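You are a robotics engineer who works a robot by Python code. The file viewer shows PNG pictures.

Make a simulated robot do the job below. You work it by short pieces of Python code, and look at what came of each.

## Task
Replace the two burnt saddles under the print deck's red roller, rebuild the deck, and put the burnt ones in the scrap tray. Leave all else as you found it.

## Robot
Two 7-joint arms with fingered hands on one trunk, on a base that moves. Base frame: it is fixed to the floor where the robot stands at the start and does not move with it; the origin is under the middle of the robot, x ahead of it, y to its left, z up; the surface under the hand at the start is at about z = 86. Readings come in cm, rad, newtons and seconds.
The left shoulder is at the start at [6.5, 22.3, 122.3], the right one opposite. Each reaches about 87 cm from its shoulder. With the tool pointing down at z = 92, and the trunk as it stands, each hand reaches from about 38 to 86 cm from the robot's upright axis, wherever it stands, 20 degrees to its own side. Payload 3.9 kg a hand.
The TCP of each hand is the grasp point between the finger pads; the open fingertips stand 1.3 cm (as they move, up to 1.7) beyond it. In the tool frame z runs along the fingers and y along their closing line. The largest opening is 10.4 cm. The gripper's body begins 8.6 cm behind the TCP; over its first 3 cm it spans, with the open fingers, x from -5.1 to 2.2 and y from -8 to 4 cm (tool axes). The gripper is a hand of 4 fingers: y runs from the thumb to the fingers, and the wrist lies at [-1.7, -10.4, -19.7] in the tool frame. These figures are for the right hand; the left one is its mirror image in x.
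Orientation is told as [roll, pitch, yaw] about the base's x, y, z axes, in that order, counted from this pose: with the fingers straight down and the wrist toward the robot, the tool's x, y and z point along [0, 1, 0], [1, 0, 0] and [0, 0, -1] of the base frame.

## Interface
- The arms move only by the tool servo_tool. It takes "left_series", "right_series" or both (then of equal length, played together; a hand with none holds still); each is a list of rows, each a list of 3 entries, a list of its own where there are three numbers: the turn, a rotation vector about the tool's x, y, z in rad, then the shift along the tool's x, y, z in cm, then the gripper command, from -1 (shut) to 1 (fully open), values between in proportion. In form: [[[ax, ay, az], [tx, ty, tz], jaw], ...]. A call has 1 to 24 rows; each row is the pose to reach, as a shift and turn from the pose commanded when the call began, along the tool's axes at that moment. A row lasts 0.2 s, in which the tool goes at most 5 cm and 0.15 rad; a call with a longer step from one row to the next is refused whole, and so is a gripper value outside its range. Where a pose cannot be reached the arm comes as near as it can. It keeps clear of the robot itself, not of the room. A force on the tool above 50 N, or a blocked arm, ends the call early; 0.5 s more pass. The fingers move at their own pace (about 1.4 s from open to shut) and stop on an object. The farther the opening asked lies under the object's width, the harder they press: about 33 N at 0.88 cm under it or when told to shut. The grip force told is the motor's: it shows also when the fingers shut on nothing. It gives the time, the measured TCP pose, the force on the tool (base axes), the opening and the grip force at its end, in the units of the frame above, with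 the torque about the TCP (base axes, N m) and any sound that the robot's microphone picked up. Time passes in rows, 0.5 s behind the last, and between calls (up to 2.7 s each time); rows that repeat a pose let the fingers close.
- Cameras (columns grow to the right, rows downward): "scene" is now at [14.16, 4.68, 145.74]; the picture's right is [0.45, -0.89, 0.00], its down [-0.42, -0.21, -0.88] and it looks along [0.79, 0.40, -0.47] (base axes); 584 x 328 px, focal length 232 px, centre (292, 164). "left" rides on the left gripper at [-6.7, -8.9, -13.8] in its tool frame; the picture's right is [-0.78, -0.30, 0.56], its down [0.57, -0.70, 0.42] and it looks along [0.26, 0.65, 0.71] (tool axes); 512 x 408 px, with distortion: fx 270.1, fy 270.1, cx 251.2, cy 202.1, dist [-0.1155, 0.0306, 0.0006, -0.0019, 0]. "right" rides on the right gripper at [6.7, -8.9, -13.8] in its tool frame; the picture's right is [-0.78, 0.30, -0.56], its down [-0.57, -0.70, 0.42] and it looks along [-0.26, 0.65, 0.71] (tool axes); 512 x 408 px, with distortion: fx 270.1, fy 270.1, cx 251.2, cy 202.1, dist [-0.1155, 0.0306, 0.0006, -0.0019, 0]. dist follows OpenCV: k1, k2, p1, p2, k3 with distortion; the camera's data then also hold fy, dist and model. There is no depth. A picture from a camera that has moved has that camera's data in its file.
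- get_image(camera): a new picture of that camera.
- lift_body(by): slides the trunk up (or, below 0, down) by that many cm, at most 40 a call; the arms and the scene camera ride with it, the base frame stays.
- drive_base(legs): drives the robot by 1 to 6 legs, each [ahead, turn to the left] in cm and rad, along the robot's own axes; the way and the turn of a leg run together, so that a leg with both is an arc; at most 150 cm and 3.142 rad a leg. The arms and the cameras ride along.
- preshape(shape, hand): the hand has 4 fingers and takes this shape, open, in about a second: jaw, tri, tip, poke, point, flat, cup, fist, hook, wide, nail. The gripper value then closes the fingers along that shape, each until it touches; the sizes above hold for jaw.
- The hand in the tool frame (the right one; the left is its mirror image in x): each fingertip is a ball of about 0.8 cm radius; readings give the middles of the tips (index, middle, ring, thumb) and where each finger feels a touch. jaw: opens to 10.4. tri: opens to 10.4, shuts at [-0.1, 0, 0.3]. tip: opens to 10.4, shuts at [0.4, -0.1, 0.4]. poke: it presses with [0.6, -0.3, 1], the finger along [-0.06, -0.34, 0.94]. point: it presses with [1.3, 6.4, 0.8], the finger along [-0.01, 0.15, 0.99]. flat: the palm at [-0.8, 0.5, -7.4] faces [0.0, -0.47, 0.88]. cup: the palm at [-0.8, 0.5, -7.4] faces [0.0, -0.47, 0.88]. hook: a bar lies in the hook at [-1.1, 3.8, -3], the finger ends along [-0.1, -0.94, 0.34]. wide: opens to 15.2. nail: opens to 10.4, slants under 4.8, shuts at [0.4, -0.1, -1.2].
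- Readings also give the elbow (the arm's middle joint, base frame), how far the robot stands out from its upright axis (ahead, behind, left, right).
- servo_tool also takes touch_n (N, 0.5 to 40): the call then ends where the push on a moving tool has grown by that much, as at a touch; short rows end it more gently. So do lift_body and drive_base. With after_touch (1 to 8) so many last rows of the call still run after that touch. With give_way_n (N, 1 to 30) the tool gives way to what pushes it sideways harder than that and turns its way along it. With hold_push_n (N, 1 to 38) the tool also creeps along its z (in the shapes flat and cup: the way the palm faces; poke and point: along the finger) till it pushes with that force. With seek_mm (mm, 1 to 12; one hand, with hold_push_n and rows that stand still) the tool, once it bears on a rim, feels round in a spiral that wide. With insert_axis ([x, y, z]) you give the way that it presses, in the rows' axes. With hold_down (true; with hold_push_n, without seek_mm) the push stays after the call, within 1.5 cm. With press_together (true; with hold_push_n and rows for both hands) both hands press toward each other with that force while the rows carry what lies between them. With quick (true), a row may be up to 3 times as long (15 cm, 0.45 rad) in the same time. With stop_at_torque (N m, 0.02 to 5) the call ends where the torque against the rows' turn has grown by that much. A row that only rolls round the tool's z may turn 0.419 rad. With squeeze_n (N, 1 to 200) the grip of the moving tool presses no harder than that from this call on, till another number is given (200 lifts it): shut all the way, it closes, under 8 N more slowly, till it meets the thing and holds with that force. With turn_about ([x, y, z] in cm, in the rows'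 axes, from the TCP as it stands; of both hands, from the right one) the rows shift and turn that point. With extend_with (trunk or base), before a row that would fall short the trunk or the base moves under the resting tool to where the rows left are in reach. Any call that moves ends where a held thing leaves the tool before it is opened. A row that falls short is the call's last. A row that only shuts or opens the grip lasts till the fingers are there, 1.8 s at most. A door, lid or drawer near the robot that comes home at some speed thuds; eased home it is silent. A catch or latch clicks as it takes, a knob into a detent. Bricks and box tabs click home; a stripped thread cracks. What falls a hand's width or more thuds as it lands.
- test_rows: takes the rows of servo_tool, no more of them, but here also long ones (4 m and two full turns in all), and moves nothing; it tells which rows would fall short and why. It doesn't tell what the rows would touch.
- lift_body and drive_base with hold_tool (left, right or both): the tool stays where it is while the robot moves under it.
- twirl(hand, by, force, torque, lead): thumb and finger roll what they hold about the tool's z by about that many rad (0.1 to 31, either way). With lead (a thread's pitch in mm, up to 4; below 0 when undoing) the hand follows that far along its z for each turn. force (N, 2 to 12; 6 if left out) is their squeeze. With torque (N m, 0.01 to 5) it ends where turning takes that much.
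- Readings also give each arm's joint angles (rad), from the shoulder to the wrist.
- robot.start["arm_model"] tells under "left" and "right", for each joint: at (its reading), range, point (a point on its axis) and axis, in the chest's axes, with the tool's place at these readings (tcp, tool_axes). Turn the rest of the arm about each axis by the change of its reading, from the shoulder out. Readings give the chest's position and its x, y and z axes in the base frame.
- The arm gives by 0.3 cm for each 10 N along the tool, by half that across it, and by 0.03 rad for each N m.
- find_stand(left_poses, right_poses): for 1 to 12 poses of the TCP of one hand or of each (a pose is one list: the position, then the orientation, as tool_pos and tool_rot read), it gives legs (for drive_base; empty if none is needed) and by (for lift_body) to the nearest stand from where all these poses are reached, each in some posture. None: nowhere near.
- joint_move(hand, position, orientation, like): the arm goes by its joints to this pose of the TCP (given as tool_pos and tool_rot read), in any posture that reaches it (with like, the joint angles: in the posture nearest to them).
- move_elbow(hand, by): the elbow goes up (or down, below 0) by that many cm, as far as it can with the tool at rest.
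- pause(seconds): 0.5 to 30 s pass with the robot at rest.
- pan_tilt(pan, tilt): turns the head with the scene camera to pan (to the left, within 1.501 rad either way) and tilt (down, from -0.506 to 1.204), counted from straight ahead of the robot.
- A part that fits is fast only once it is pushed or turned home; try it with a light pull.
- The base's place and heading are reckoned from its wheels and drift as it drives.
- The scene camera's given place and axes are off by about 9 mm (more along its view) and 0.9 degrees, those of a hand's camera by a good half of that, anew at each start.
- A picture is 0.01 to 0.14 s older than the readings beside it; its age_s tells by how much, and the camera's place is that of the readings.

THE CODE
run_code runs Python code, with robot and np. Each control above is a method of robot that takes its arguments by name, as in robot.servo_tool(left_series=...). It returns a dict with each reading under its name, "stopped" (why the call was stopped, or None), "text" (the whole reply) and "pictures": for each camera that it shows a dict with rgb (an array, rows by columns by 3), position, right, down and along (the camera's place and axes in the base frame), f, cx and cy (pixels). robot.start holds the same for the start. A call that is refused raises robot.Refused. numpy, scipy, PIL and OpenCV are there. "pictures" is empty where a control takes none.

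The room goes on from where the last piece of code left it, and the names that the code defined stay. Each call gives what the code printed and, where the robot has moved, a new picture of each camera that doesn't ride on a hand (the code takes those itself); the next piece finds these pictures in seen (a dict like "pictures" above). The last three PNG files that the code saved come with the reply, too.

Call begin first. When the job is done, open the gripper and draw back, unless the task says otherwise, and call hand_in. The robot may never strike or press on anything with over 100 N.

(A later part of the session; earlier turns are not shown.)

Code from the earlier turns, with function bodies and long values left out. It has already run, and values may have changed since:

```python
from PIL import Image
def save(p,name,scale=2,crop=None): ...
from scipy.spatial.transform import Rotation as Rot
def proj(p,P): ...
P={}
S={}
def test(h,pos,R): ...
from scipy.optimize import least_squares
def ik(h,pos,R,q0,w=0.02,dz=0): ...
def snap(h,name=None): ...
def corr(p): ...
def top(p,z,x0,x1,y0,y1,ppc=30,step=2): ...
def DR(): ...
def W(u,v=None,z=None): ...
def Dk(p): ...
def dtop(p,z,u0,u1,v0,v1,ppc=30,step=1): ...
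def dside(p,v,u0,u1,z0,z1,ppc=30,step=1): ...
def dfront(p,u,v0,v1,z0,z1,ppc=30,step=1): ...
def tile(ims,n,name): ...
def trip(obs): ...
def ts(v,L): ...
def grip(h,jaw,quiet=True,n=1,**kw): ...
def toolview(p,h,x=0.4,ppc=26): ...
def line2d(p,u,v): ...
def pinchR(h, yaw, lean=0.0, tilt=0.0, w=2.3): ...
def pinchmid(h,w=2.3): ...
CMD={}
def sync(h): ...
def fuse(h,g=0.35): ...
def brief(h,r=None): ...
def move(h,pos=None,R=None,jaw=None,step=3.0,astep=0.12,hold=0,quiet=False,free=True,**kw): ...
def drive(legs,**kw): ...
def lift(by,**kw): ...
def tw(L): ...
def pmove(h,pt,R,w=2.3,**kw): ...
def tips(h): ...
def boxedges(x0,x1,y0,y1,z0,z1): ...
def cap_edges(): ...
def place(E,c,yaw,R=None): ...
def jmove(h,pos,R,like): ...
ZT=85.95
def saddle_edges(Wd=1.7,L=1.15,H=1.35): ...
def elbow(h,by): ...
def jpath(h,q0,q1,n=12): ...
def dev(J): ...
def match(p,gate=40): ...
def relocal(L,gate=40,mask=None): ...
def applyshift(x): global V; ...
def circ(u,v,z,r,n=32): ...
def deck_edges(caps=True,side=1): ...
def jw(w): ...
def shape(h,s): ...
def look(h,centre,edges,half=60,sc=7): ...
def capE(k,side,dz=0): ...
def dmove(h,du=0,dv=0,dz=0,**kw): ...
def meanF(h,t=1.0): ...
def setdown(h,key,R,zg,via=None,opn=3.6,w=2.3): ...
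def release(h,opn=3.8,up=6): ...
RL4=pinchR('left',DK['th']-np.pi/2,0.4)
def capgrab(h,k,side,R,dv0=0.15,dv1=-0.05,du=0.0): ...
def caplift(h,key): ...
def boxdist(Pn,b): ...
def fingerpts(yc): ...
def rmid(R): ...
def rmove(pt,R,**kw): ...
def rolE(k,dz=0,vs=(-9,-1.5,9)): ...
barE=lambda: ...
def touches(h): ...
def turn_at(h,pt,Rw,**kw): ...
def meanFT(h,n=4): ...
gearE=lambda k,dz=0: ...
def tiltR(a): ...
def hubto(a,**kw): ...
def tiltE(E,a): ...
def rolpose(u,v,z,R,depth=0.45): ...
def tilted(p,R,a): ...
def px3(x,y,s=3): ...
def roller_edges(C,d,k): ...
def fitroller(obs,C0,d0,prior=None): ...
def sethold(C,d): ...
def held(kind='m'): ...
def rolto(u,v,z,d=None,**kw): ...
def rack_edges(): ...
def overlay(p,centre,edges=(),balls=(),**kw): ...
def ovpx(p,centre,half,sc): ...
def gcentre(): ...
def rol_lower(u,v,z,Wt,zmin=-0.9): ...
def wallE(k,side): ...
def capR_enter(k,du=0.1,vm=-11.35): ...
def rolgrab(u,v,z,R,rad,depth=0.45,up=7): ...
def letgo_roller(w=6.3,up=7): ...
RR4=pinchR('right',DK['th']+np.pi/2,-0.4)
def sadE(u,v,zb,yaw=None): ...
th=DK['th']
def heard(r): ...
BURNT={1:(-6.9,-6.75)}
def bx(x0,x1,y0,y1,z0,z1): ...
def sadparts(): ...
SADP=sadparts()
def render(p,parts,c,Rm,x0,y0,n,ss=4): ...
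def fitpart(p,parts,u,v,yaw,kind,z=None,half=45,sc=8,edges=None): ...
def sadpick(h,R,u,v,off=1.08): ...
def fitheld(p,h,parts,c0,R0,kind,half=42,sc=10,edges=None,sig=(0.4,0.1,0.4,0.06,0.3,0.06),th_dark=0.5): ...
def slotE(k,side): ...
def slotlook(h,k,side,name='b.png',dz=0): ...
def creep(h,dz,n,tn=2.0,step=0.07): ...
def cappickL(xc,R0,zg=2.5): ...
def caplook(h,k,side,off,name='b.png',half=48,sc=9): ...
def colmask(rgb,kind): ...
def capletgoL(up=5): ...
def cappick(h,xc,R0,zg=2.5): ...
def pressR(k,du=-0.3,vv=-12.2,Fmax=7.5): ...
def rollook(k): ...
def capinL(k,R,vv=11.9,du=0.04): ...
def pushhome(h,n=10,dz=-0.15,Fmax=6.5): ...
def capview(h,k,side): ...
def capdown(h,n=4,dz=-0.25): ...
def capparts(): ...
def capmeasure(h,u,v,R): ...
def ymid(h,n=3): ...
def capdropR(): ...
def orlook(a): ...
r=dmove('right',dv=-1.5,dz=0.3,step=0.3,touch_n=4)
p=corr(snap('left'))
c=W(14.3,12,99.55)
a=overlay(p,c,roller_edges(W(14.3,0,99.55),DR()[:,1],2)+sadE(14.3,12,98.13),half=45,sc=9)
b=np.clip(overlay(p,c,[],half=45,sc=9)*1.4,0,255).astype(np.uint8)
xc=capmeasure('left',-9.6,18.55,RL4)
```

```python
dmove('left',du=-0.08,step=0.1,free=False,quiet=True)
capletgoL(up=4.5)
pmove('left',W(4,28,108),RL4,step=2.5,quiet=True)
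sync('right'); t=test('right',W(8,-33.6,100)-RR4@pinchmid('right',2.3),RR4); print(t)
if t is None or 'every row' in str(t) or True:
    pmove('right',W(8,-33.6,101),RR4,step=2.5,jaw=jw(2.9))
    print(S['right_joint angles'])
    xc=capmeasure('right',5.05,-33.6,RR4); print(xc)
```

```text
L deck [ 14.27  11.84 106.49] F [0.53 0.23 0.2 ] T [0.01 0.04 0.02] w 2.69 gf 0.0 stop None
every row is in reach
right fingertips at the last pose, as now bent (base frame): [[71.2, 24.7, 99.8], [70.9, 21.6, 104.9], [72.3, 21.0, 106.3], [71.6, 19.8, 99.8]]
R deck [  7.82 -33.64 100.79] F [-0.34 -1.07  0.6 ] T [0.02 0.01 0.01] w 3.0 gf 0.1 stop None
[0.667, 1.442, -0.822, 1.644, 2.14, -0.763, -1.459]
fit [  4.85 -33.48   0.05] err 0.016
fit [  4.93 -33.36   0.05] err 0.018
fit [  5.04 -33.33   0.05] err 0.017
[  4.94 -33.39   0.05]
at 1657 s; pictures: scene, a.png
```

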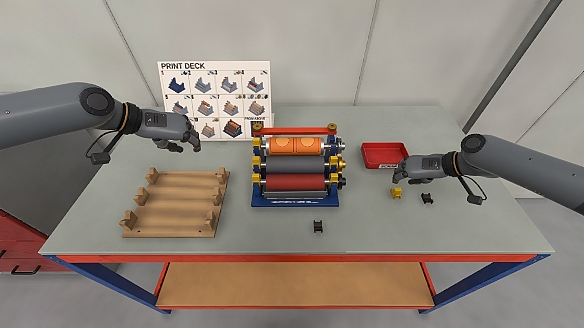

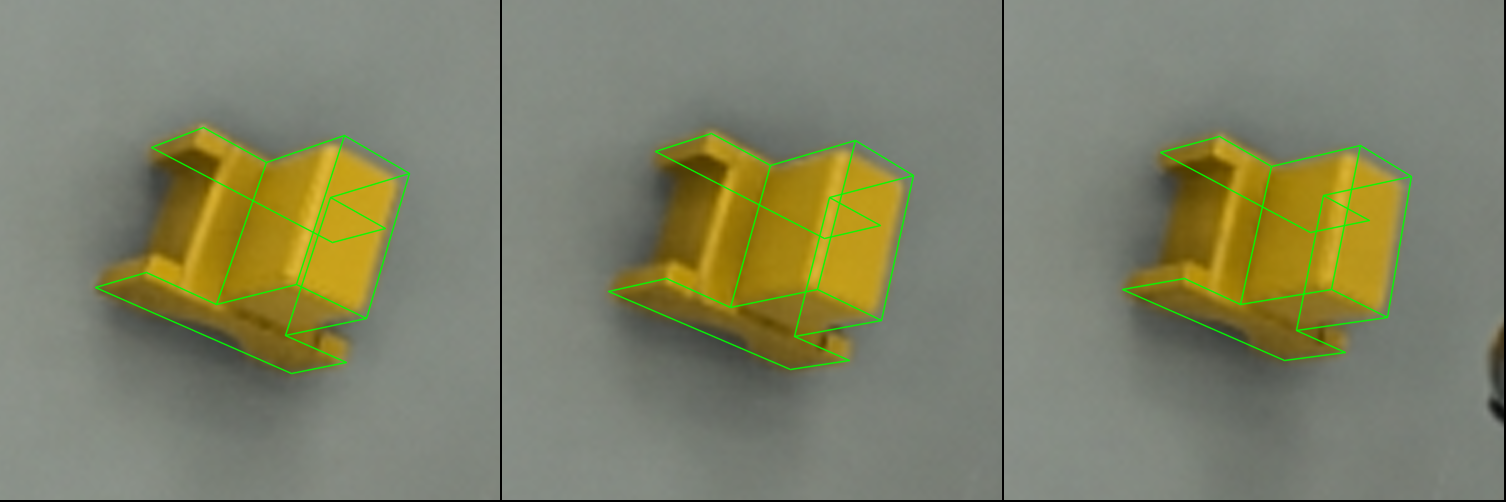

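```python
if cappick('right',xc,RR4,2.88) and S['right_grip_width']>1.3:
    dmove('right',dz=16,step=1.5,quiet=True)
    pmove('right',W(12.8,-11.95,106.7),RR4,step=1.5,quiet=True)
    ym=ymid('right'); print('ymid',ym)
    vv=-11.95-(ym+0.08)
    pmove('right',W(14.33,vv,104.15),RR4,step=0.5,touch_n=3,hold=2)
    ok=capdown('right',4,-0.18); print(ok)
capview('right',2,-1); print(Dk(tips('right'))[[0,3]],touches('right'))
```

```text
R deck [  5.02 -33.5   88.57] F [0.42 0.15 0.4 ] T [ 0.02 -0.    0.01] w 3.0 gf 0.2 stop None
R deck [  4.98 -33.2   88.84] F [-0.84  0.51  0.5 ] T [-0.01 -0.03  0.03] w 2.07 gf 7.9 stop None right_mean force: [-0.02, 0.02, 0.51] right_touch: [[0.67, 1.09, 0.37], -, -, [0.12, -1.0, 0.19]]
[[  4.91 -31.54  88.78]
 [  5.05 -35.01  89.02]] [[4.96, -32.09, 88.82], None, None, [5.07, -34.24, 89.01]]
R deck [  4.98 -33.29  89.77] F [0.72 0.11 0.3 ] T [-0.01  0.02  0.02] w 2.06 gf 8.2 stop None right_mean force: [0.16, 0.43, -0.02] right_touch: [[0.75, 1.11, 0.41], -, -, [0.2, -1.01, 0.25]]
ymid 0.034999999999999955
R deck [ 14.31 -12.22 104.12] F [-0.45 -0.35  0.1 ] T [-0.02  0.01  0.01] w 2.03 gf 7.6 stop None right_mean force: [0.22, -0.3, 0.2] right_touch: [[0.67, 1.11, 0.38], -, -, [0.17, -1.08, 0.25]]
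[ 14.32 -12.12 103.96] F [ 0.03 -0.28 -0.09] w 2.02 8.2  []
[ 14.32 -12.12 103.78] F [-0.07 -0.24 -0.06] w 2.02 8.1  []
[ 14.32 -12.12 103.6 ] F [ 0.13  0.62 -0.34] w 2.06 7.7  []
[ 14.32 -12.12 103.42] F [ 0.16  0.44 -0.23] w 2.06 8.2  []
True
[[ 14.35 -10.33 103.37]
 [ 14.37 -13.67 103.53]] [[14.38, -10.93, 103.32], None, None, [14.3, -12.99, 103.42]]
at 1680 s; pictures: scene, b.png
```

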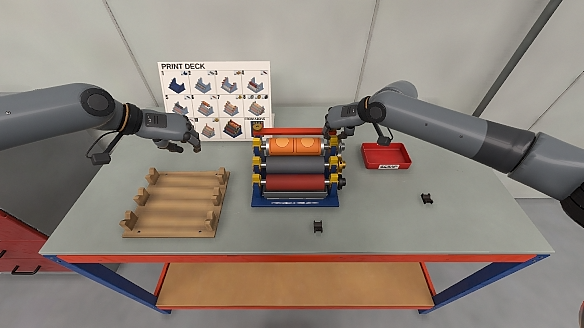

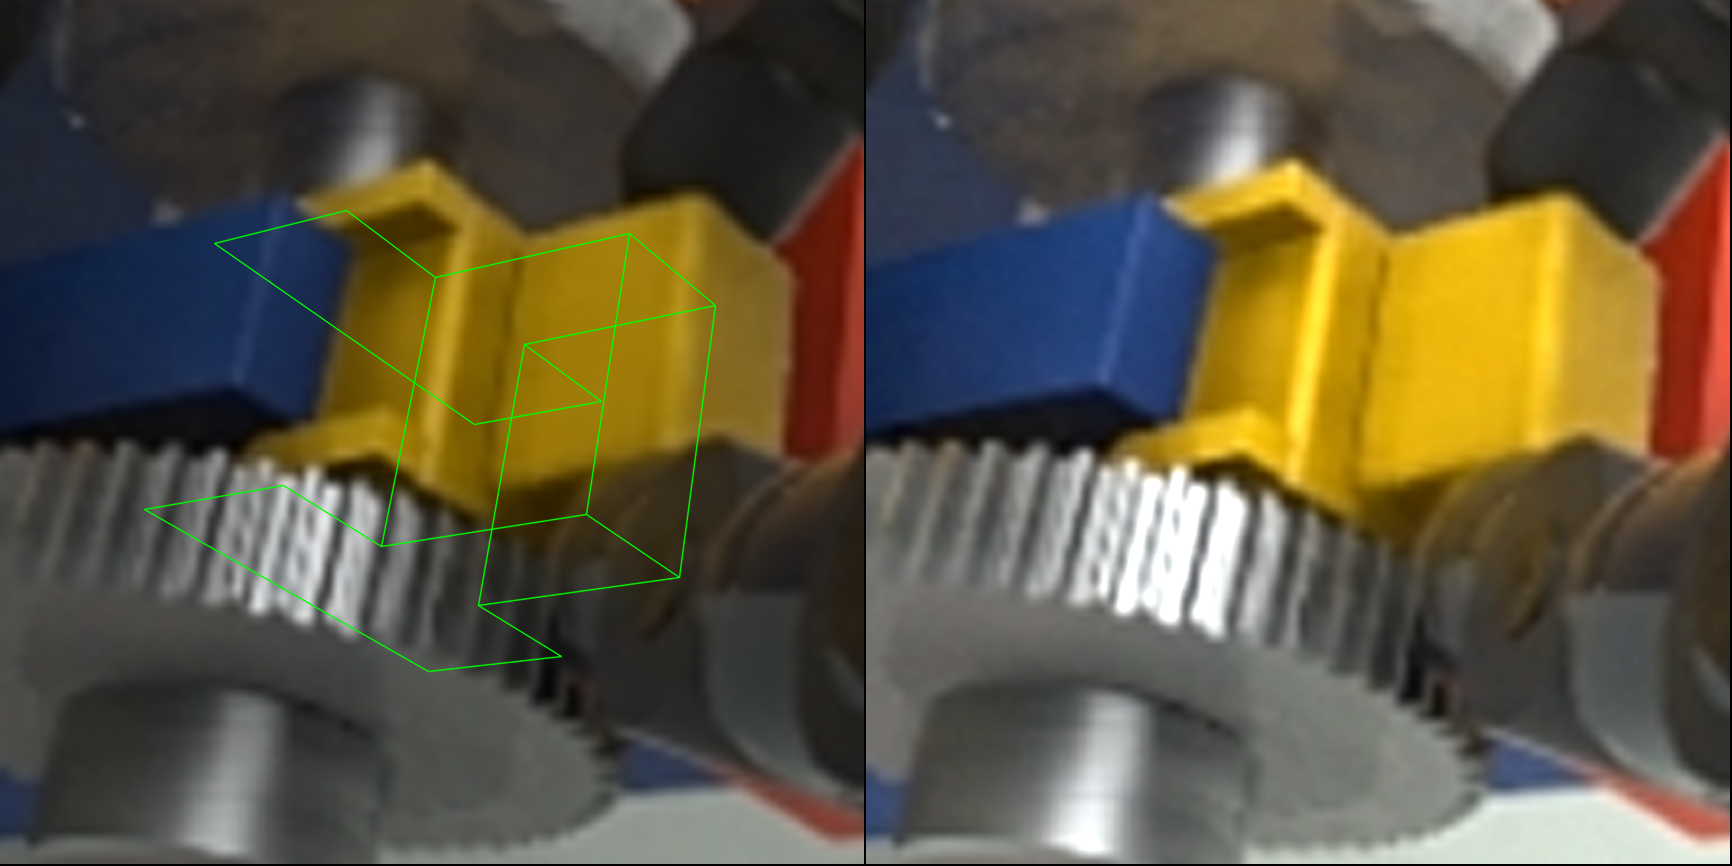

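```python
for i in range(5):
    ok=creep('right',-0.1,1,tn=3,step=0.05); F=np.array(S['right_mean force'])@DR(); t=touches('right'); print(t)
    if not ok or F[2]>1.4: break
capdropR(); capview('right',2,-1)
```

```text
[ 14.32 -12.12 103.32] F [-0.11  0.94 -0.42] w 2.06 7.6  []
[[14.4, -10.89, 103.3], None, None, [14.24, -13.05, 103.5]]
[ 14.32 -12.12 103.22] F [0.26 0.95 0.79] w 2.06 7.0  []
[[14.26, -10.96, 103.22], None, None, [14.24, -13.21, 103.32]]
[ 14.2  -12.03 103.35] F [-0.12  0.35  1.04] w 1.86 7.9 STOP []
[[14.15, -10.87, 103.28], None, None, [14.32, -13.22, 103.16]]
[] [None, None, None, [14.1, -14.41, 102.36]]
R deck [ 14.33 -12.26 105.59] F [-0.29  0.14  0.  ] T [ 0.01 -0.    0.  ] w 2.59 gf 0.2 stop None
at 1690 s; pictures: scene, b.png
```

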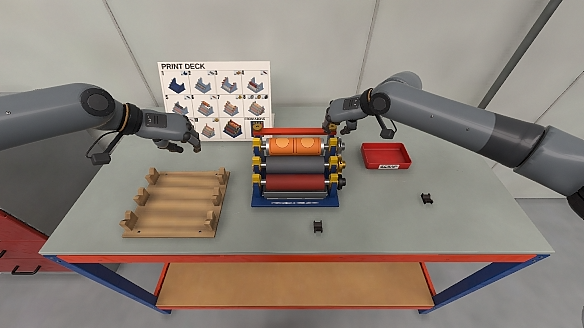

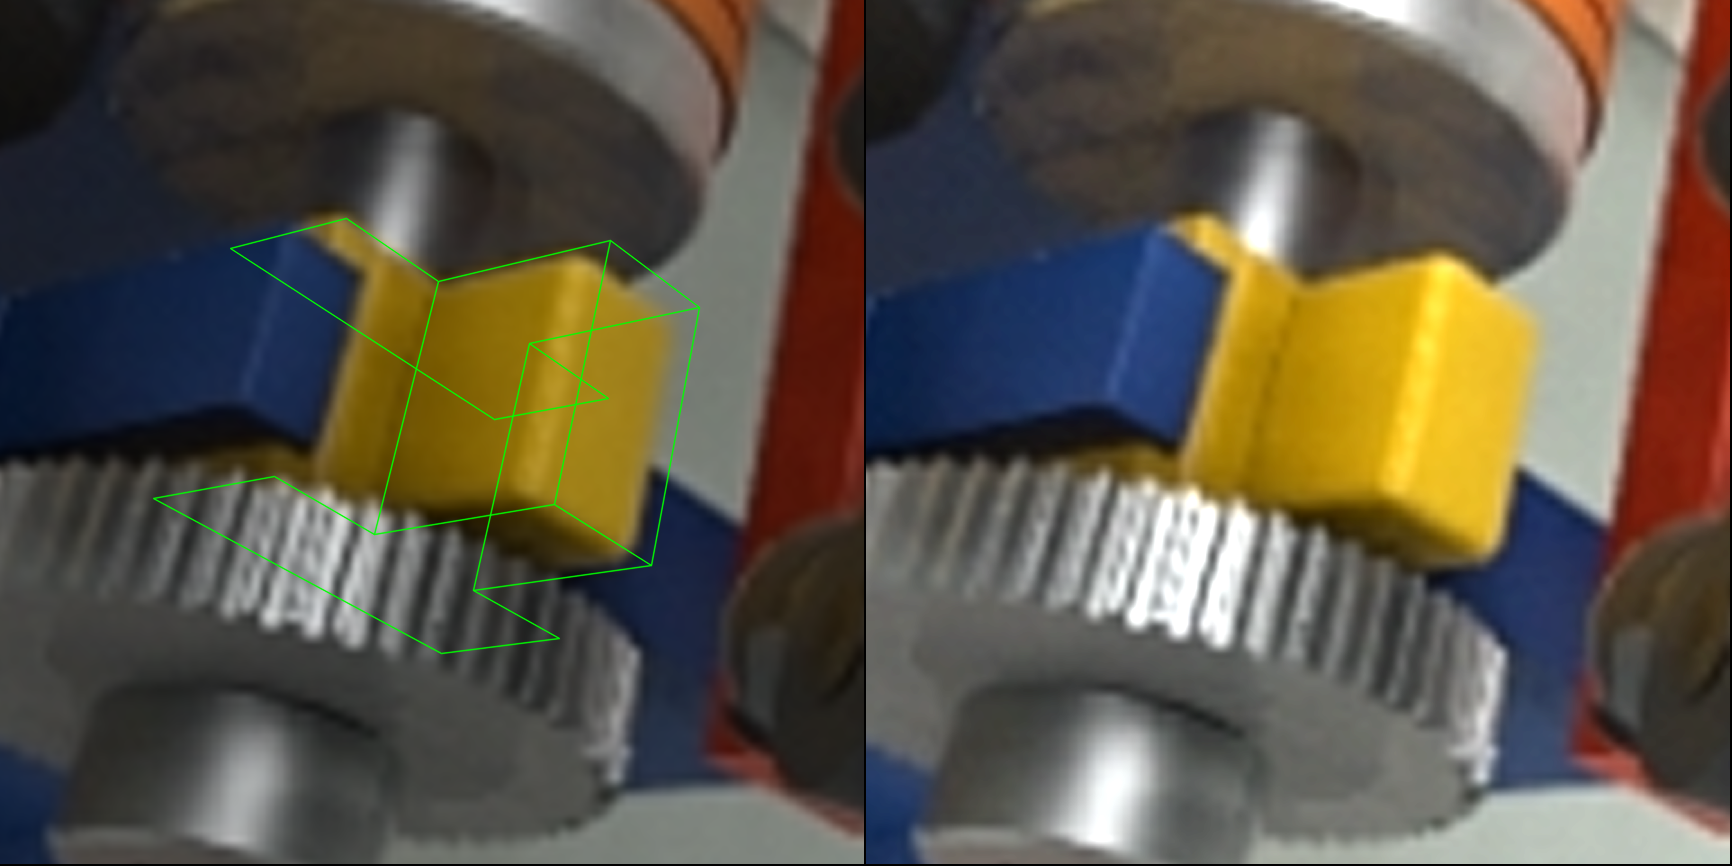

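```python
got=pressR(2,du=-0.05); print(got)
dmove('right',dz=2.5,step=0.8,quiet=True)
pmove('right',W(10,-24,103),RR4,step=2,quiet=True)
pmove('right',W(12,-22,95),RR4,step=2,touch_n=4,quiet=True)
p=corr(snap('right')); save(p,'r.png',2.5)
E=[]
for k in range(3): E+=gearE(k)+capE(k,-1)
Image.fromarray(np.clip(overlay(p,W(9.7,-14,96.3),[],half=100,sc=5)*1.3,0,255).astype(np.uint8)).save('a.png')
```

```text
[[ 14.01 -12.06 105.13]
 [ 13.52 -18.22 105.13]]
[[ 14.26 -12.33 103.7 ]
 [ 13.84 -18.37 103.67]] [[14.14, -12.01, 102.66], None, None, None] ['heard: snap'] stopped in row 18 (right hand)
True
at 1704 s; pictures: scene, r.png, a.png
```

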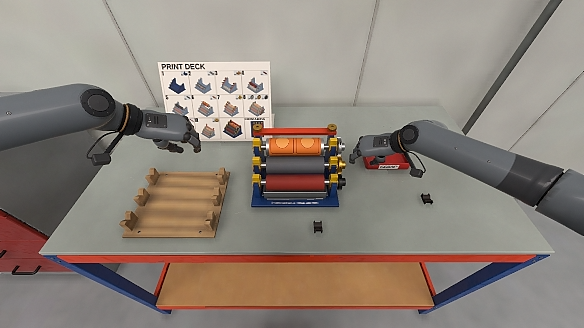

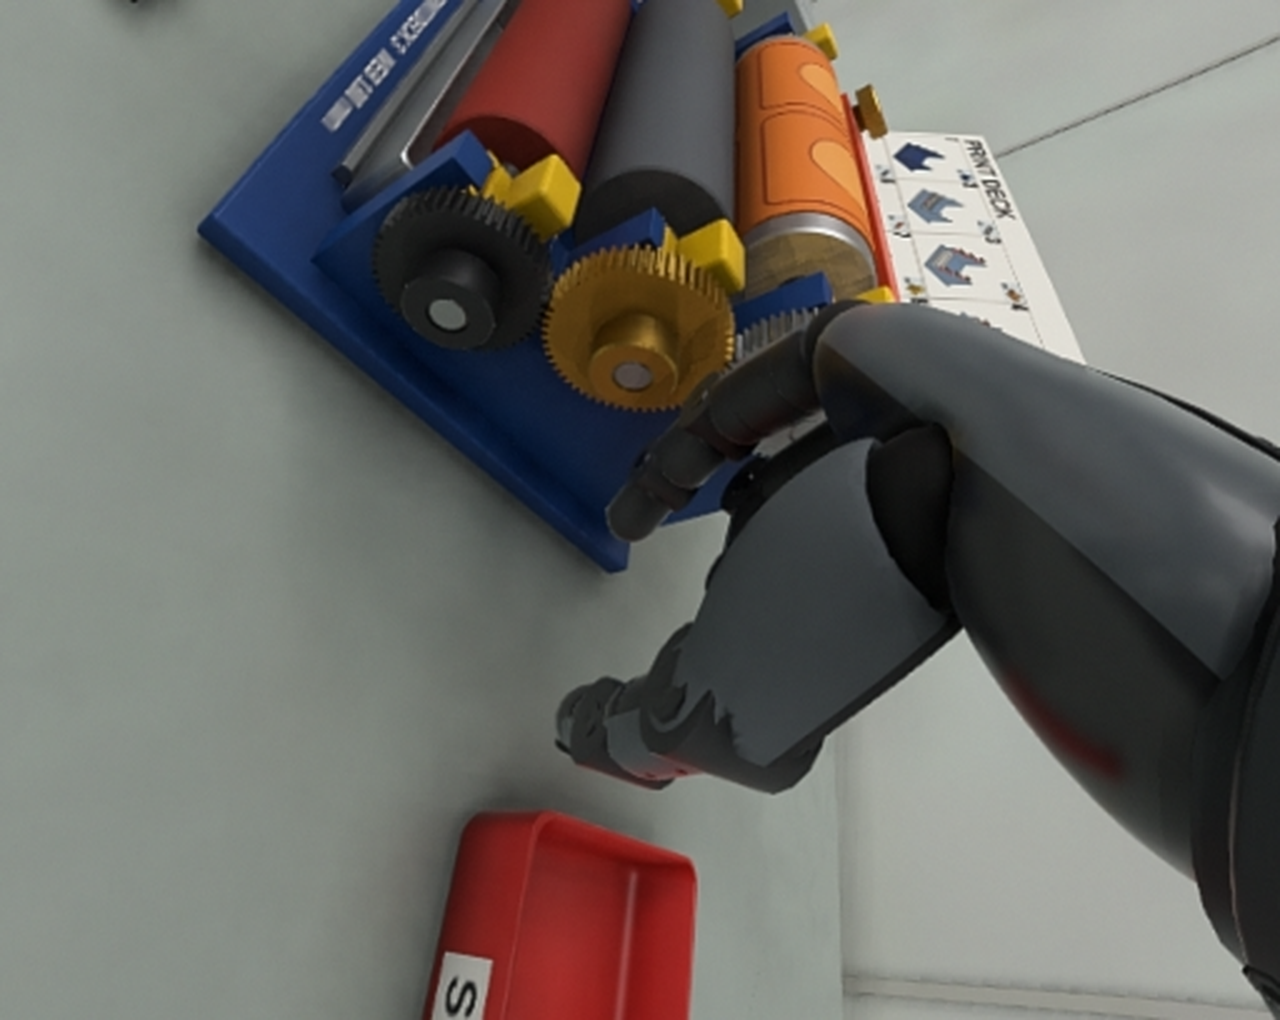

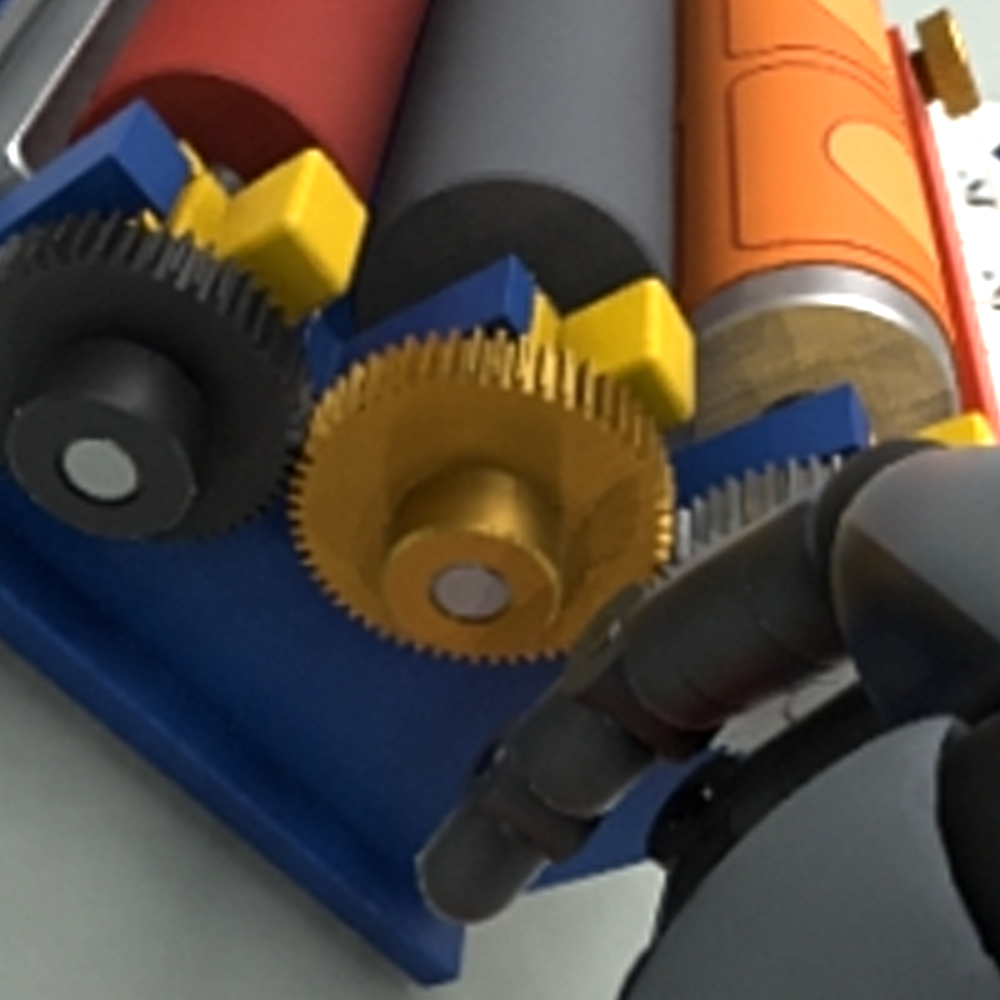

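```python
brief('right'); print(touches('right'),Dk(CMD['right'][0]+CMD['right'][1]@pinchmid('right',2.3)),meanFT('right',1))
dmove('right',dv=-4,dz=2,step=1,touch_n=4)
pmove('right',W(15,-30,101),RR4,step=2,quiet=True)
p=corr(snap('right')); P['gears']=p
E=[]
for k in range(3): E+=gearE(k)
Image.fromarray(np.clip(overlay(p,W(9.7,-14,96.3),E,half=100,sc=5)*1.3,0,255).astype(np.uint8)).save('a.png'); save(p,'r.png',2)
```

```text
R deck [ 11.82 -22.1   94.95] F [ 0.15  0.38 -0.8 ] T [ 0.03 -0.03 -0.02] w 4.46 gf 0.0 stop None right_mean force: [0.1, 0.01, -0.18]
None [ 11.94 -22.04  94.98] (array([-0.04, -0.07, -0.39]), array([4.2, 1.5, 3. ]))
R deck [ 11.9  -26.05  96.9 ] F [-0.73 -1.02 -0.1 ] T [-0.01  0.03  0.02] w 4.46 gf 0.0 stop None
at 1709 s; pictures: scene, a.png, r.png
```

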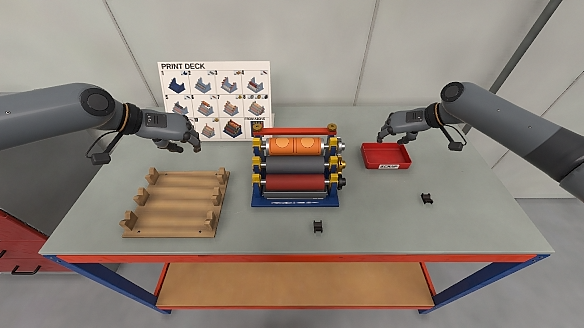

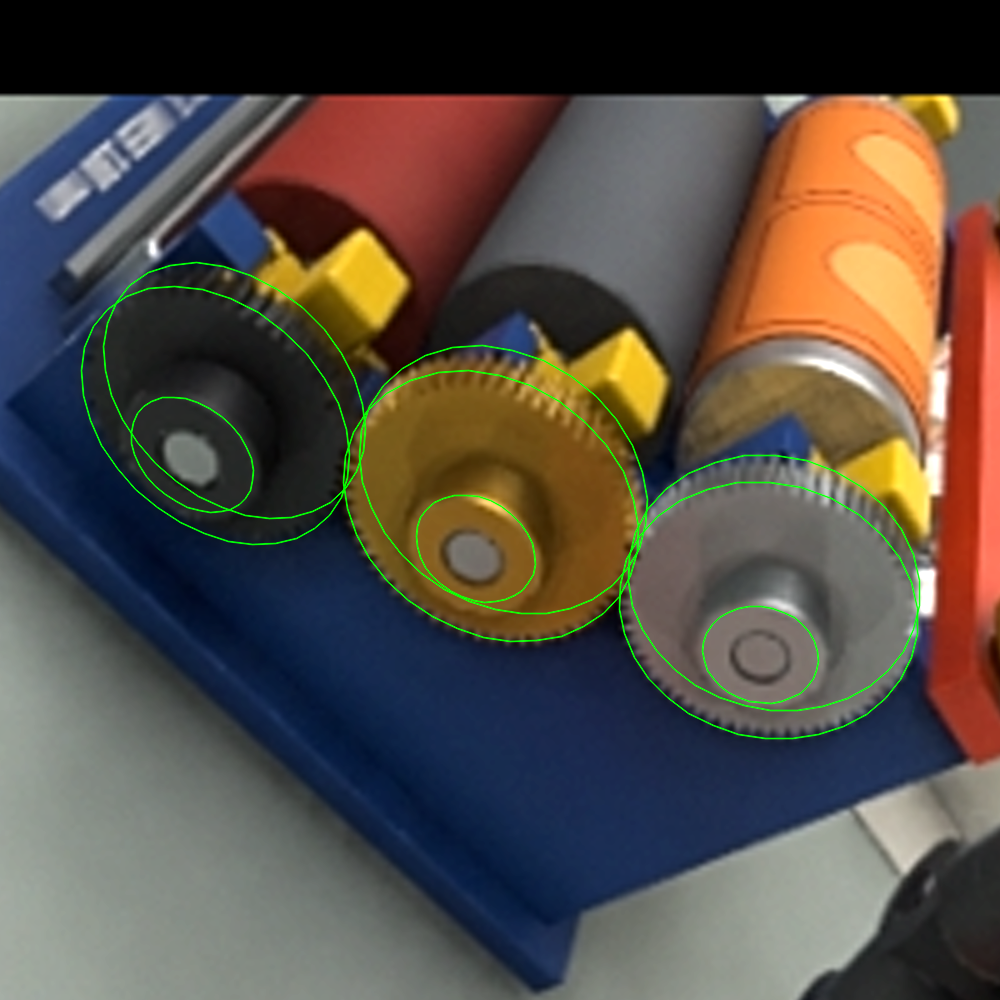

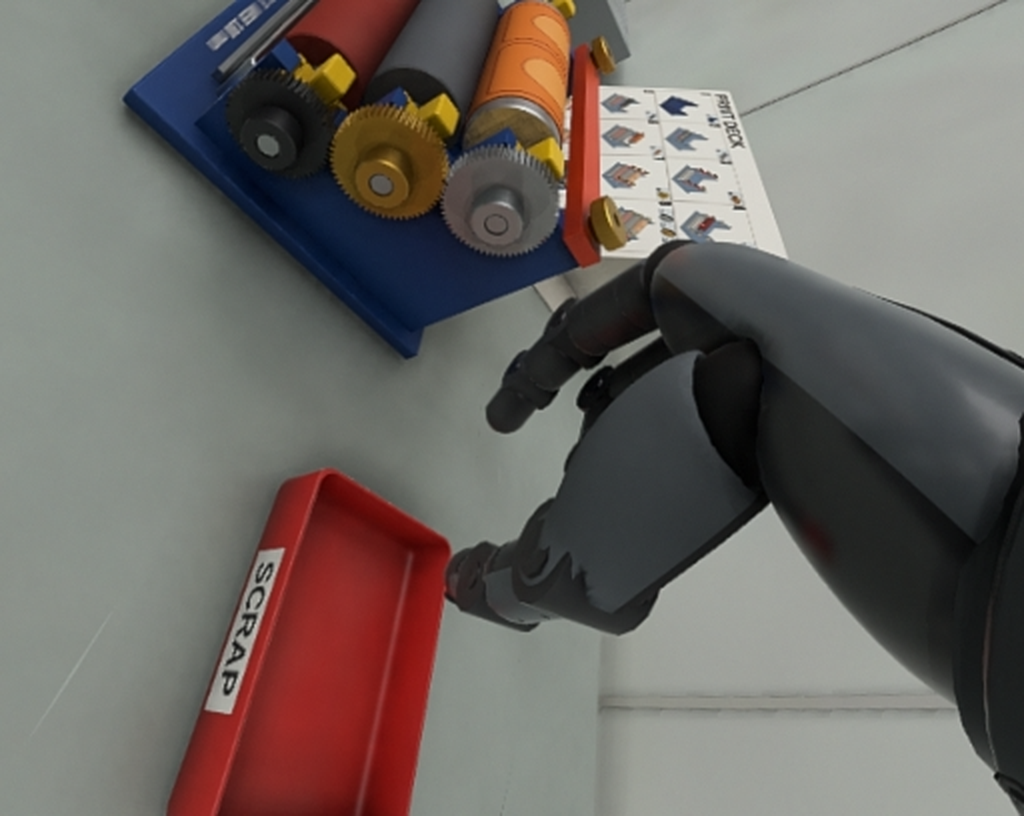

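```python
def ray(p,x,y):
    f=lambda a: proj(p,p['position']+10*(p['along']+a[0]*p['right']+a[1]*p['down']))[0]-[x,y]
    a=least_squares(f,[0,0]).x; return p['along']+a[0]*p['right']+a[1]*p['down']
def atz(p,x,y,z):
    d=ray(p,x,y); return Dk(p['position']+d*(z-p['position'][2])/d[2])
p=P['gears']
print('front-left bottom',atz(p,281/2,488/2,ZT),'front bottom edge',atz(p,168/2,812/2,ZT))
for z in (88,88.5,89,89.5): print(z,'rim FL',atz(p,325/2,470/2,z),'rim front',atz(p,218/2,812/2,z),'rim BL',atz(p,450/2,543/2,z),'rim back',atz(p,410/2,812/2,z))
print('floor back',atz(p,412/2,556/2,ZT+0.3),atz(p,365/2,812/2,ZT+0.3))
sc_=seen['scene']
for nm,(x,y) in dict(FLb=(366,168),FRb=(409,168)).items(): print(nm,atz(sc_,x,y,ZT))
for nm,(x,y) in dict(BL=(362,143),BR=(404,143),FR=(412,162),FL=(366,162)).items(): print(nm,atz(sc_,x,y,89))
```

```text
front-left bottom [ 16.52 -26.72  85.95] front bottom edge [ 16.52 -41.35  85.95]
88 rim FL [ 17.42 -25.55  88.  ] rim front [ 17.39 -40.99  88.  ] rim BL [ 28.48 -25.36  88.  ] rim back [ 28.91 -40.67  88.  ]
88.5 rim FL [ 17.08 -25.82  88.5 ] rim front [ 17.05 -40.93  88.5 ] rim BL [ 27.89 -25.63  88.5 ] rim back [ 28.32 -40.61  88.5 ]
89 rim FL [ 16.74 -26.1   89.  ] rim front [ 16.71 -40.86  89.  ] rim BL [ 27.31 -25.91  89.  ] rim back [ 27.73 -40.55  89.  ]
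89.5 rim FL [ 16.4  -26.37  89.5 ] rim front [ 16.37 -40.79  89.5 ] rim BL [ 26.73 -26.19  89.5 ] rim back [ 27.14 -40.49  89.5 ]
floor back [ 26.98 -26.64  86.25] [ 27.32 -40.95  86.25]
FLb [ 16.42 -25.49  85.95]
FRb [ 16.55 -41.25  85.95]
BL [ 26.46 -25.26  89.  ]
BR [ 26.59 -41.43  89.  ]
FR [ 16.77 -41.24  89.  ]
FL [ 16.64 -24.81  89.  ]
at 1709 s; pictures: none, as the robot has not moved
```

```python
RR2=pinchR('right',th+np.pi/2,-0.25)
print(test('right',W(22.5,-35.5,87.3)-RR2@pinchmid('right',2.3),RR2))
pmove('right',W(2,-43,98),RR2,step=2.5,jaw=jw(3.0),quiet=True)
pmove('right',W(2,-43,92),RR2,step=1.5,touch_n=4,hold=1)
p=corr(snap('right')); xb,im=fitpart(p,SADP,3.05,-43.05,0,'dark')
xb[:2]=(xb[:2]+np.array(BURNT[-1]))/2
Rq=Rot.from_euler('z',xb[2]).as_matrix()@RR2
sadpick('right',Rq,xb[0],xb[1],off=1.05)
dmove('right',dz=0.6,step=0.15,hold=5,free=False); dmove('right',dz=1.2,step=0.3,hold=3)
pm=Dk(tips('right')[[0,3]].mean(0))
a=look('right',W(*pm),[],half=45,sc=8); tile([im,np.clip(a*1.5,0,255).astype(np.uint8)],2,'a.png')
```

```text
right hand would fall short: row 2 (row 2: the arm is stretched; short by 6.6 cm and 0.052 rad; no clear posture reaches the last pose from here; it does with the base 10.0 cm ahead and 0.0 to the left and the trunk moved by -15.0; with extend_with the robot looks for a place from which the rows are in reach)
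right fingertips at the last pose, as now bent (base frame): [[85.9, 25.2, 87.3], [86.3, 21.6, 92.5], [87.9, 21.0, 93.7], [86.2, 19.1, 87.4]]
R deck [  1.82 -42.98  91.87] F [ 0.11 -0.72  0.1 ] T [ 0.04  0.01 -0.01] w 3.02 gf 0.0 stop None
fit [  2.98 -43.12  -0.03] err 0.295
R deck [  1.97 -43.34  87.55] F [-0.99 -0.68  0.7 ] T [0.   0.03 0.01] w 3.02 gf 0.0 stop None
[[  2.1  -41.13  87.1 ]
 [  1.94 -45.43  87.11]] [None, None, None, [1.68, -45.63, 86.12]]
R deck [  2.01 -43.18  87.14] F [ 0.92 -0.72  0.8 ] T [ 0.03 -0.    0.02] w 1.96 gf 3.0 stop None right_mean force: [-0.04, -0.02, 0.97] right_touch: [[0.72, 1.24, 0.48], -, -, [0.21, -1.33, 0.39]]
[[  2.03 -41.42  87.05]
 [  1.97 -45.15  87.12]] [[2.09, -41.91, 87.0], None, None, [1.92, -44.53, 87.08]]
(array([-0.03,  0.  ,  0.32]), array([-0.5, -4. ,  0. ]))
R deck [  1.92 -43.05  87.73] F [-0.42  0.66 -1.  ] T [-0.02 -0.01  0.01] w 2.02 gf 3.0 stop None right_mean force: [0.25, -0.39, -0.74] right_touch: [[0.69, 1.26, 0.33], -, -, [0.17, -1.17, 0.23]]
R deck [  2.02 -43.08  88.79] F [-0.36  0.35 -1.  ] T [-0.03  0.01  0.01] w 1.9 gf 7.8 stop None right_mean force: [0.02, -0.47, -0.55] right_touch: [[0.64, 1.17, 0.38], -, -, [-0.05, -1.2, 0.29]]
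at 1727 s; pictures: scene, a.png
```

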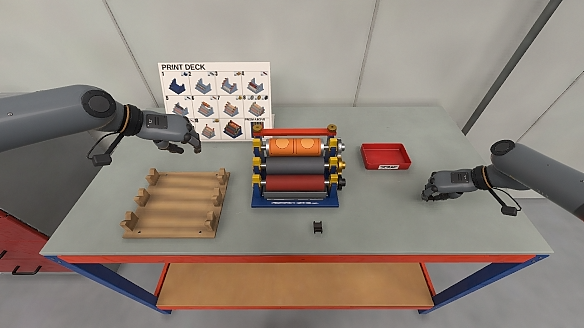

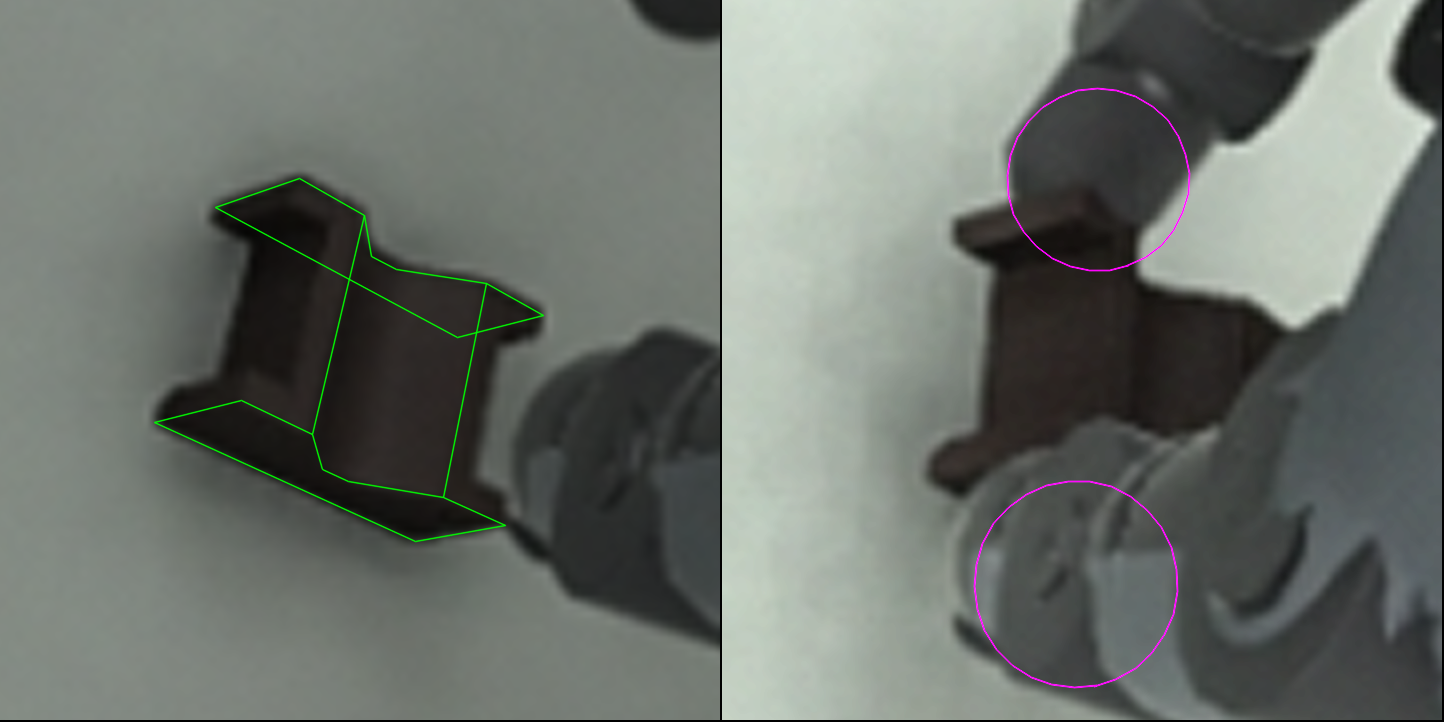

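```python
dmove('right',dz=6,step=1.2,quiet=True)
for yw in (1.1,0.8,0.5,0.2):
    Rt=pinchR('right',th+yw,-0.25)
    q,e,m=ik('right',W(21.5,-36,87.3)-Rt@pinchmid('right',2.3),Rt,np.array(S['right_joint angles']))
    print(yw,q.round(2),round(e,2),round(m,2)); print(test('right',W(21.5,-36,87.3)-Rt@pinchmid('right',2.3),Rt).split('\n')[0] if isinstance(test('right',W(21.5,-36,87.3)-Rt@pinchmid('right',2.3),Rt),str) else '')
print(S['right_joint angles'],S['chest position'])
```

```text
1.1 [ 0.98  0.57 -0.55  0.36  1.58 -0.83 -1.43] 0.63 0.33
right hand would fall short: row 3 (row 3: the arm is stretched; short by 1.4 cm and 0.035 rad; the last pose is in reach with the trunk moved by -5.0 cm; with extend_with the robot looks for a place from which the rows are in reach)
0.8 [ 0.79  0.7  -0.72  0.81  1.26 -0.61 -0.67] 0.0 0.77
every row is in reach
0.5 [ 0.74  0.73 -0.86  0.93  0.8  -0.56  0.09] 0.0 0.89
every row is in reach
0.2 [ 0.79  0.73 -1.04  0.93  0.53 -0.65  0.7 ] 0.0 0.89
every row is in reach
[0.449, 1.407, -0.67, 1.414, 2.217, -0.979, -1.646] [7.11, 49.22, 130.97]
at 1728 s; pictures: scene
```

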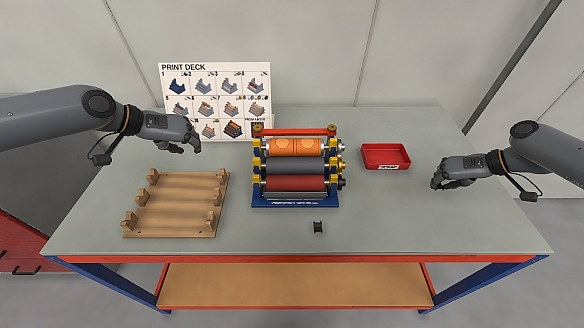

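```python
Rt=pinchR('right',th+0.75,-0.25)
def totray(u,v):
    pmove('right',W(u,v,95),Rt,step=2,quiet=True)
    r=pmove('right',W(u,v,88.6),Rt,step=0.8,touch_n=3,hold=1)
    if r['stopped']: print(touches('right')); return False
    r=pmove('right',W(u,v,86.8),Rt,step=0.1,touch_n=2.3,free=False); print(touches('right'))
    z=Dk(tips('right')[[0,3]].mean(0))[2]
    if z>87.8: return False
    dmove('right',dz=0.15,step=0.1,free=False,quiet=True)
    r=grip('right',jw(3.0),n=4); print(heard(r)); sync('right'); dmove('right',dz=7,step=0.8,quiet=True); return True
print(totray(21.7,-36))
p=corr(snap('right')); save(p,'r.png',2)
```

```text
R deck [ 21.7  -35.93  88.62] F [0.36 0.46 0.3 ] T [ 0.01 -0.02 -0.01] w 1.84 gf 8.2 stop None right_touch: [[0.69, 1.06, 0.34], -, -, [0.1, -1.22, 0.29]]
R deck [ 21.71 -35.72  87.38] F [0.51 0.04 0.6 ] T [ 0.02 -0.01  0.  ] w 1.94 gf 7.8 stop stopped in row 15 (right hand): the force on the tool changed by as much as was asked; the commanded pose now lies on the row's line, as far along as the tool got stopped in row 15 (right hand): the force on the tool changed by as much as was asked; the commanded pose now lies on the row's line, as far along as the tool got right_touch: [[0.66, 1.16, 0.46], -, -, [0.05, -1.2, 0.39]]
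[[22.63, -34.98, 87.28], None, None, [20.88, -36.68, 87.36]]
[]
True
at 1743 s; pictures: scene, r.png
```

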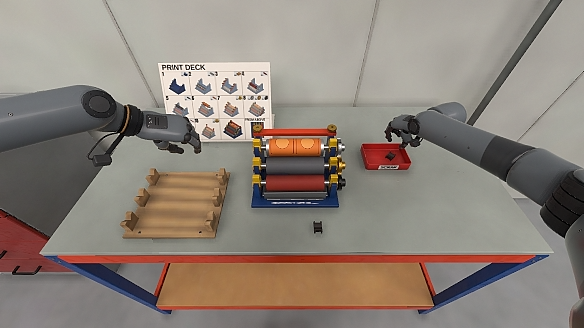

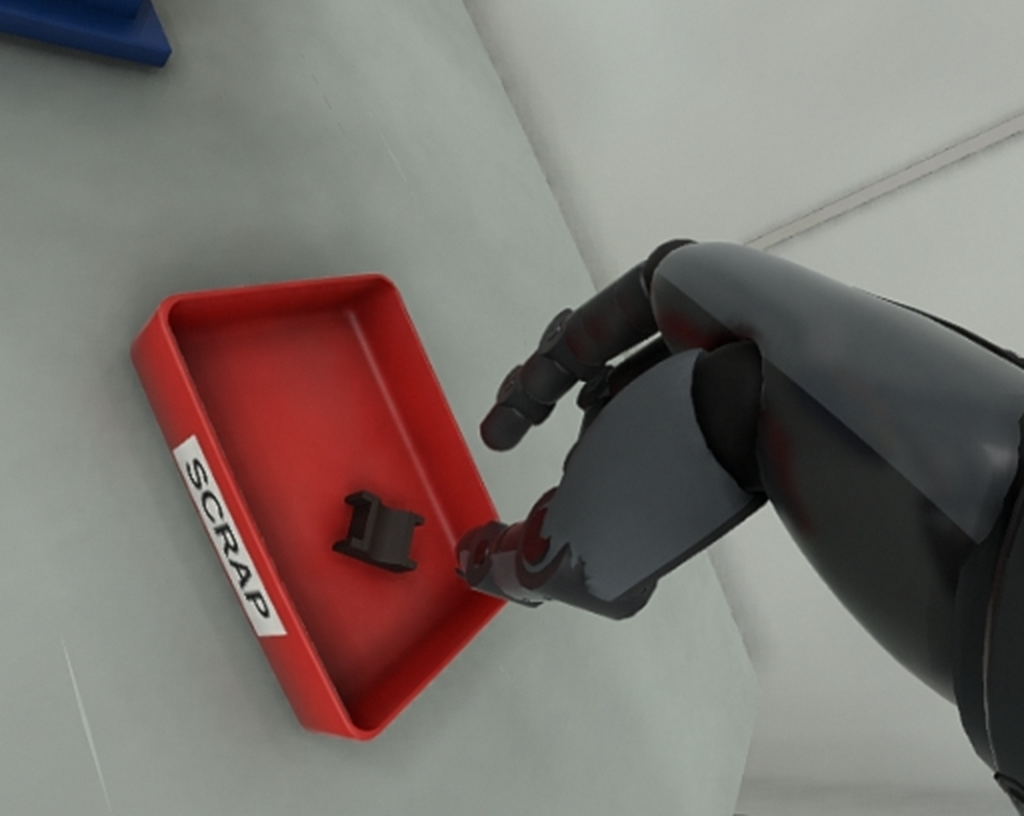

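```python
pmove('right',W(2,-30,100),RR2,step=3,quiet=True)
print(test('right',W(-8,-6.8,87.2)-RR2@pinchmid('right',2.3),RR2))
pmove('right',W(-8,-18,99),RR2,step=3,quiet=True)
pmove('right',W(-8,-6.8,97),RR2,step=2.5,quiet=True)
pmove('right',W(-8,-6.8,93),RR2,step=1.5,touch_n=4,hold=1)
p=corr(snap('right')); xb,im=fitpart(p,SADP,-6.9,-6.75,0,'dark'); print(S['right_joint angles'])
Image.fromarray(np.clip(im*1.4,0,255).astype(np.uint8)).save('a.png')
```

```text
every row is in reach
right fingertips at the last pose, as now bent (base frame): [[51.9, 49.1, 87.2], [52.4, 46.3, 92.3], [54.0, 45.8, 93.6], [52.4, 44.7, 87.2]]
R deck [-8.07 -6.89 92.87] F [-0.1   0.01  0.3 ] T [ 0.03 -0.01  0.02] w 2.94 gf 0.1 stop None
fit [-6.95 -6.66  0.01] err 0.045
[0.483, 1.143, -1.1, 2.244, 0.75, -0.641, -0.14]
at 1751 s; pictures: scene, a.png
```

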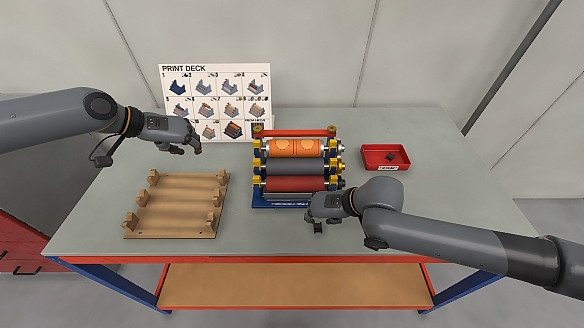

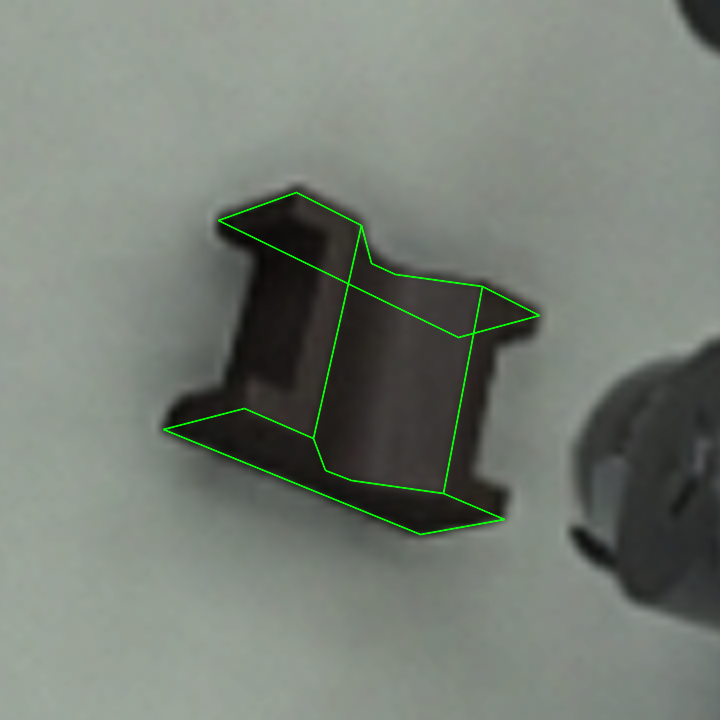

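```python
sadpick('right',RR2,-6.93,-6.7,off=1.05)
dmove('right',dz=0.6,step=0.15,hold=5,free=False); dmove('right',dz=1.2,step=0.3,hold=5)
t=touches('right'); print(t)
if t and S['right_grip_width']>1.4 and S['right_grip_force']>6:
    dmove('right',dz=5,step=1.2,quiet=True)
    pmove('right',W(-5,-27,95),RR2,step=2,quiet=True)
    pmove('right',W(8,-31,95),Rt,step=2,quiet=True)
    print(S['right_grip_width'],totray(21.7,-31.3))
p=corr(snap('right')); save(p,'r.png',2)
```

```text
R deck [-7.86 -6.66 87.36] F [ 0.79 -0.1  -0.8 ] T [-0.01  0.03 -0.01] w 2.94 gf 0.0 stop None
[[-8.04 -4.79 87.01]
 [-8.11 -9.   87.06]] [None, None, None, [-8.29, -9.23, 86.03]]
R deck [-8.02 -6.78 87.04] F [-0.36  0.35 -0.3 ] T [ 0.01 -0.   -0.02] w 2.18 gf 3.3 stop None right_mean force: [0.1, -0.03, 0.58] right_touch: [[0.69, 1.12, 0.37], -, -, [0.2, -1.33, 0.26]]
[[-7.98 -5.04 86.95]
 [-7.96 -8.72 87.09]] [[-7.99, -5.64, 87.02], None, None, [-8.09, -8.13, 87.1]]
(array([-0.1 ,  0.2 ,  0.25]), array([0.3, 2. , 4. ]))
R deck [-8.05 -6.75 87.69] F [ 0.25 -0.43 -0.7 ] T [-0.   -0.03 -0.03] w 2.03 gf 8.5 stop None right_mean force: [-0.01, -0.02, -0.3] right_touch: [[0.68, 1.14, 0.39], -, -, [0.12, -1.27, 0.35]]
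R deck [-8.01 -6.67 88.89] F [ 0.36  0.46 -0.9 ] T [ 0.    0.01 -0.01] w 2.07 gf 8.3 stop None right_mean force: [-0.04, -0.26, -0.67] right_touch: [[0.76, 1.13, 0.41], -, -, [0.16, -1.23, 0.22]]
[[-8.04, -5.5, 88.82], None, None, [-8.04, -7.94, 89.01]]
R deck [ 21.82 -31.41  88.68] F [0.56 0.43 0.1 ] T [ 0.01 -0.    0.02] w 2.06 gf 7.9 stop None right_touch: [[0.66, 1.17, 0.47], -, -, [0.14, -1.25, 0.33]]
R deck [ 21.85 -31.1   87.42] F [-0.73  0.6   0.8 ] T [-0.05 -0.03  0.03] w 2.05 gf 7.9 stop stopped in row 15 (right hand): the force on the tool changed by as much as was asked; the commanded pose now lies on the row's line, as far along as the tool got stopped in row 15 (right hand): the force on the tool changed by as much as was asked; the commanded pose now lies on the row's line, as far along as the tool got right_touch: [[0.7, 1.17, 0.32], -, -, [0.16, -1.2, 0.37]]
[[22.73, -30.29, 87.45], None, None, [20.97, -31.96, 87.39]]
[]
2.02 True
at 1784 s; pictures: scene, r.png
```

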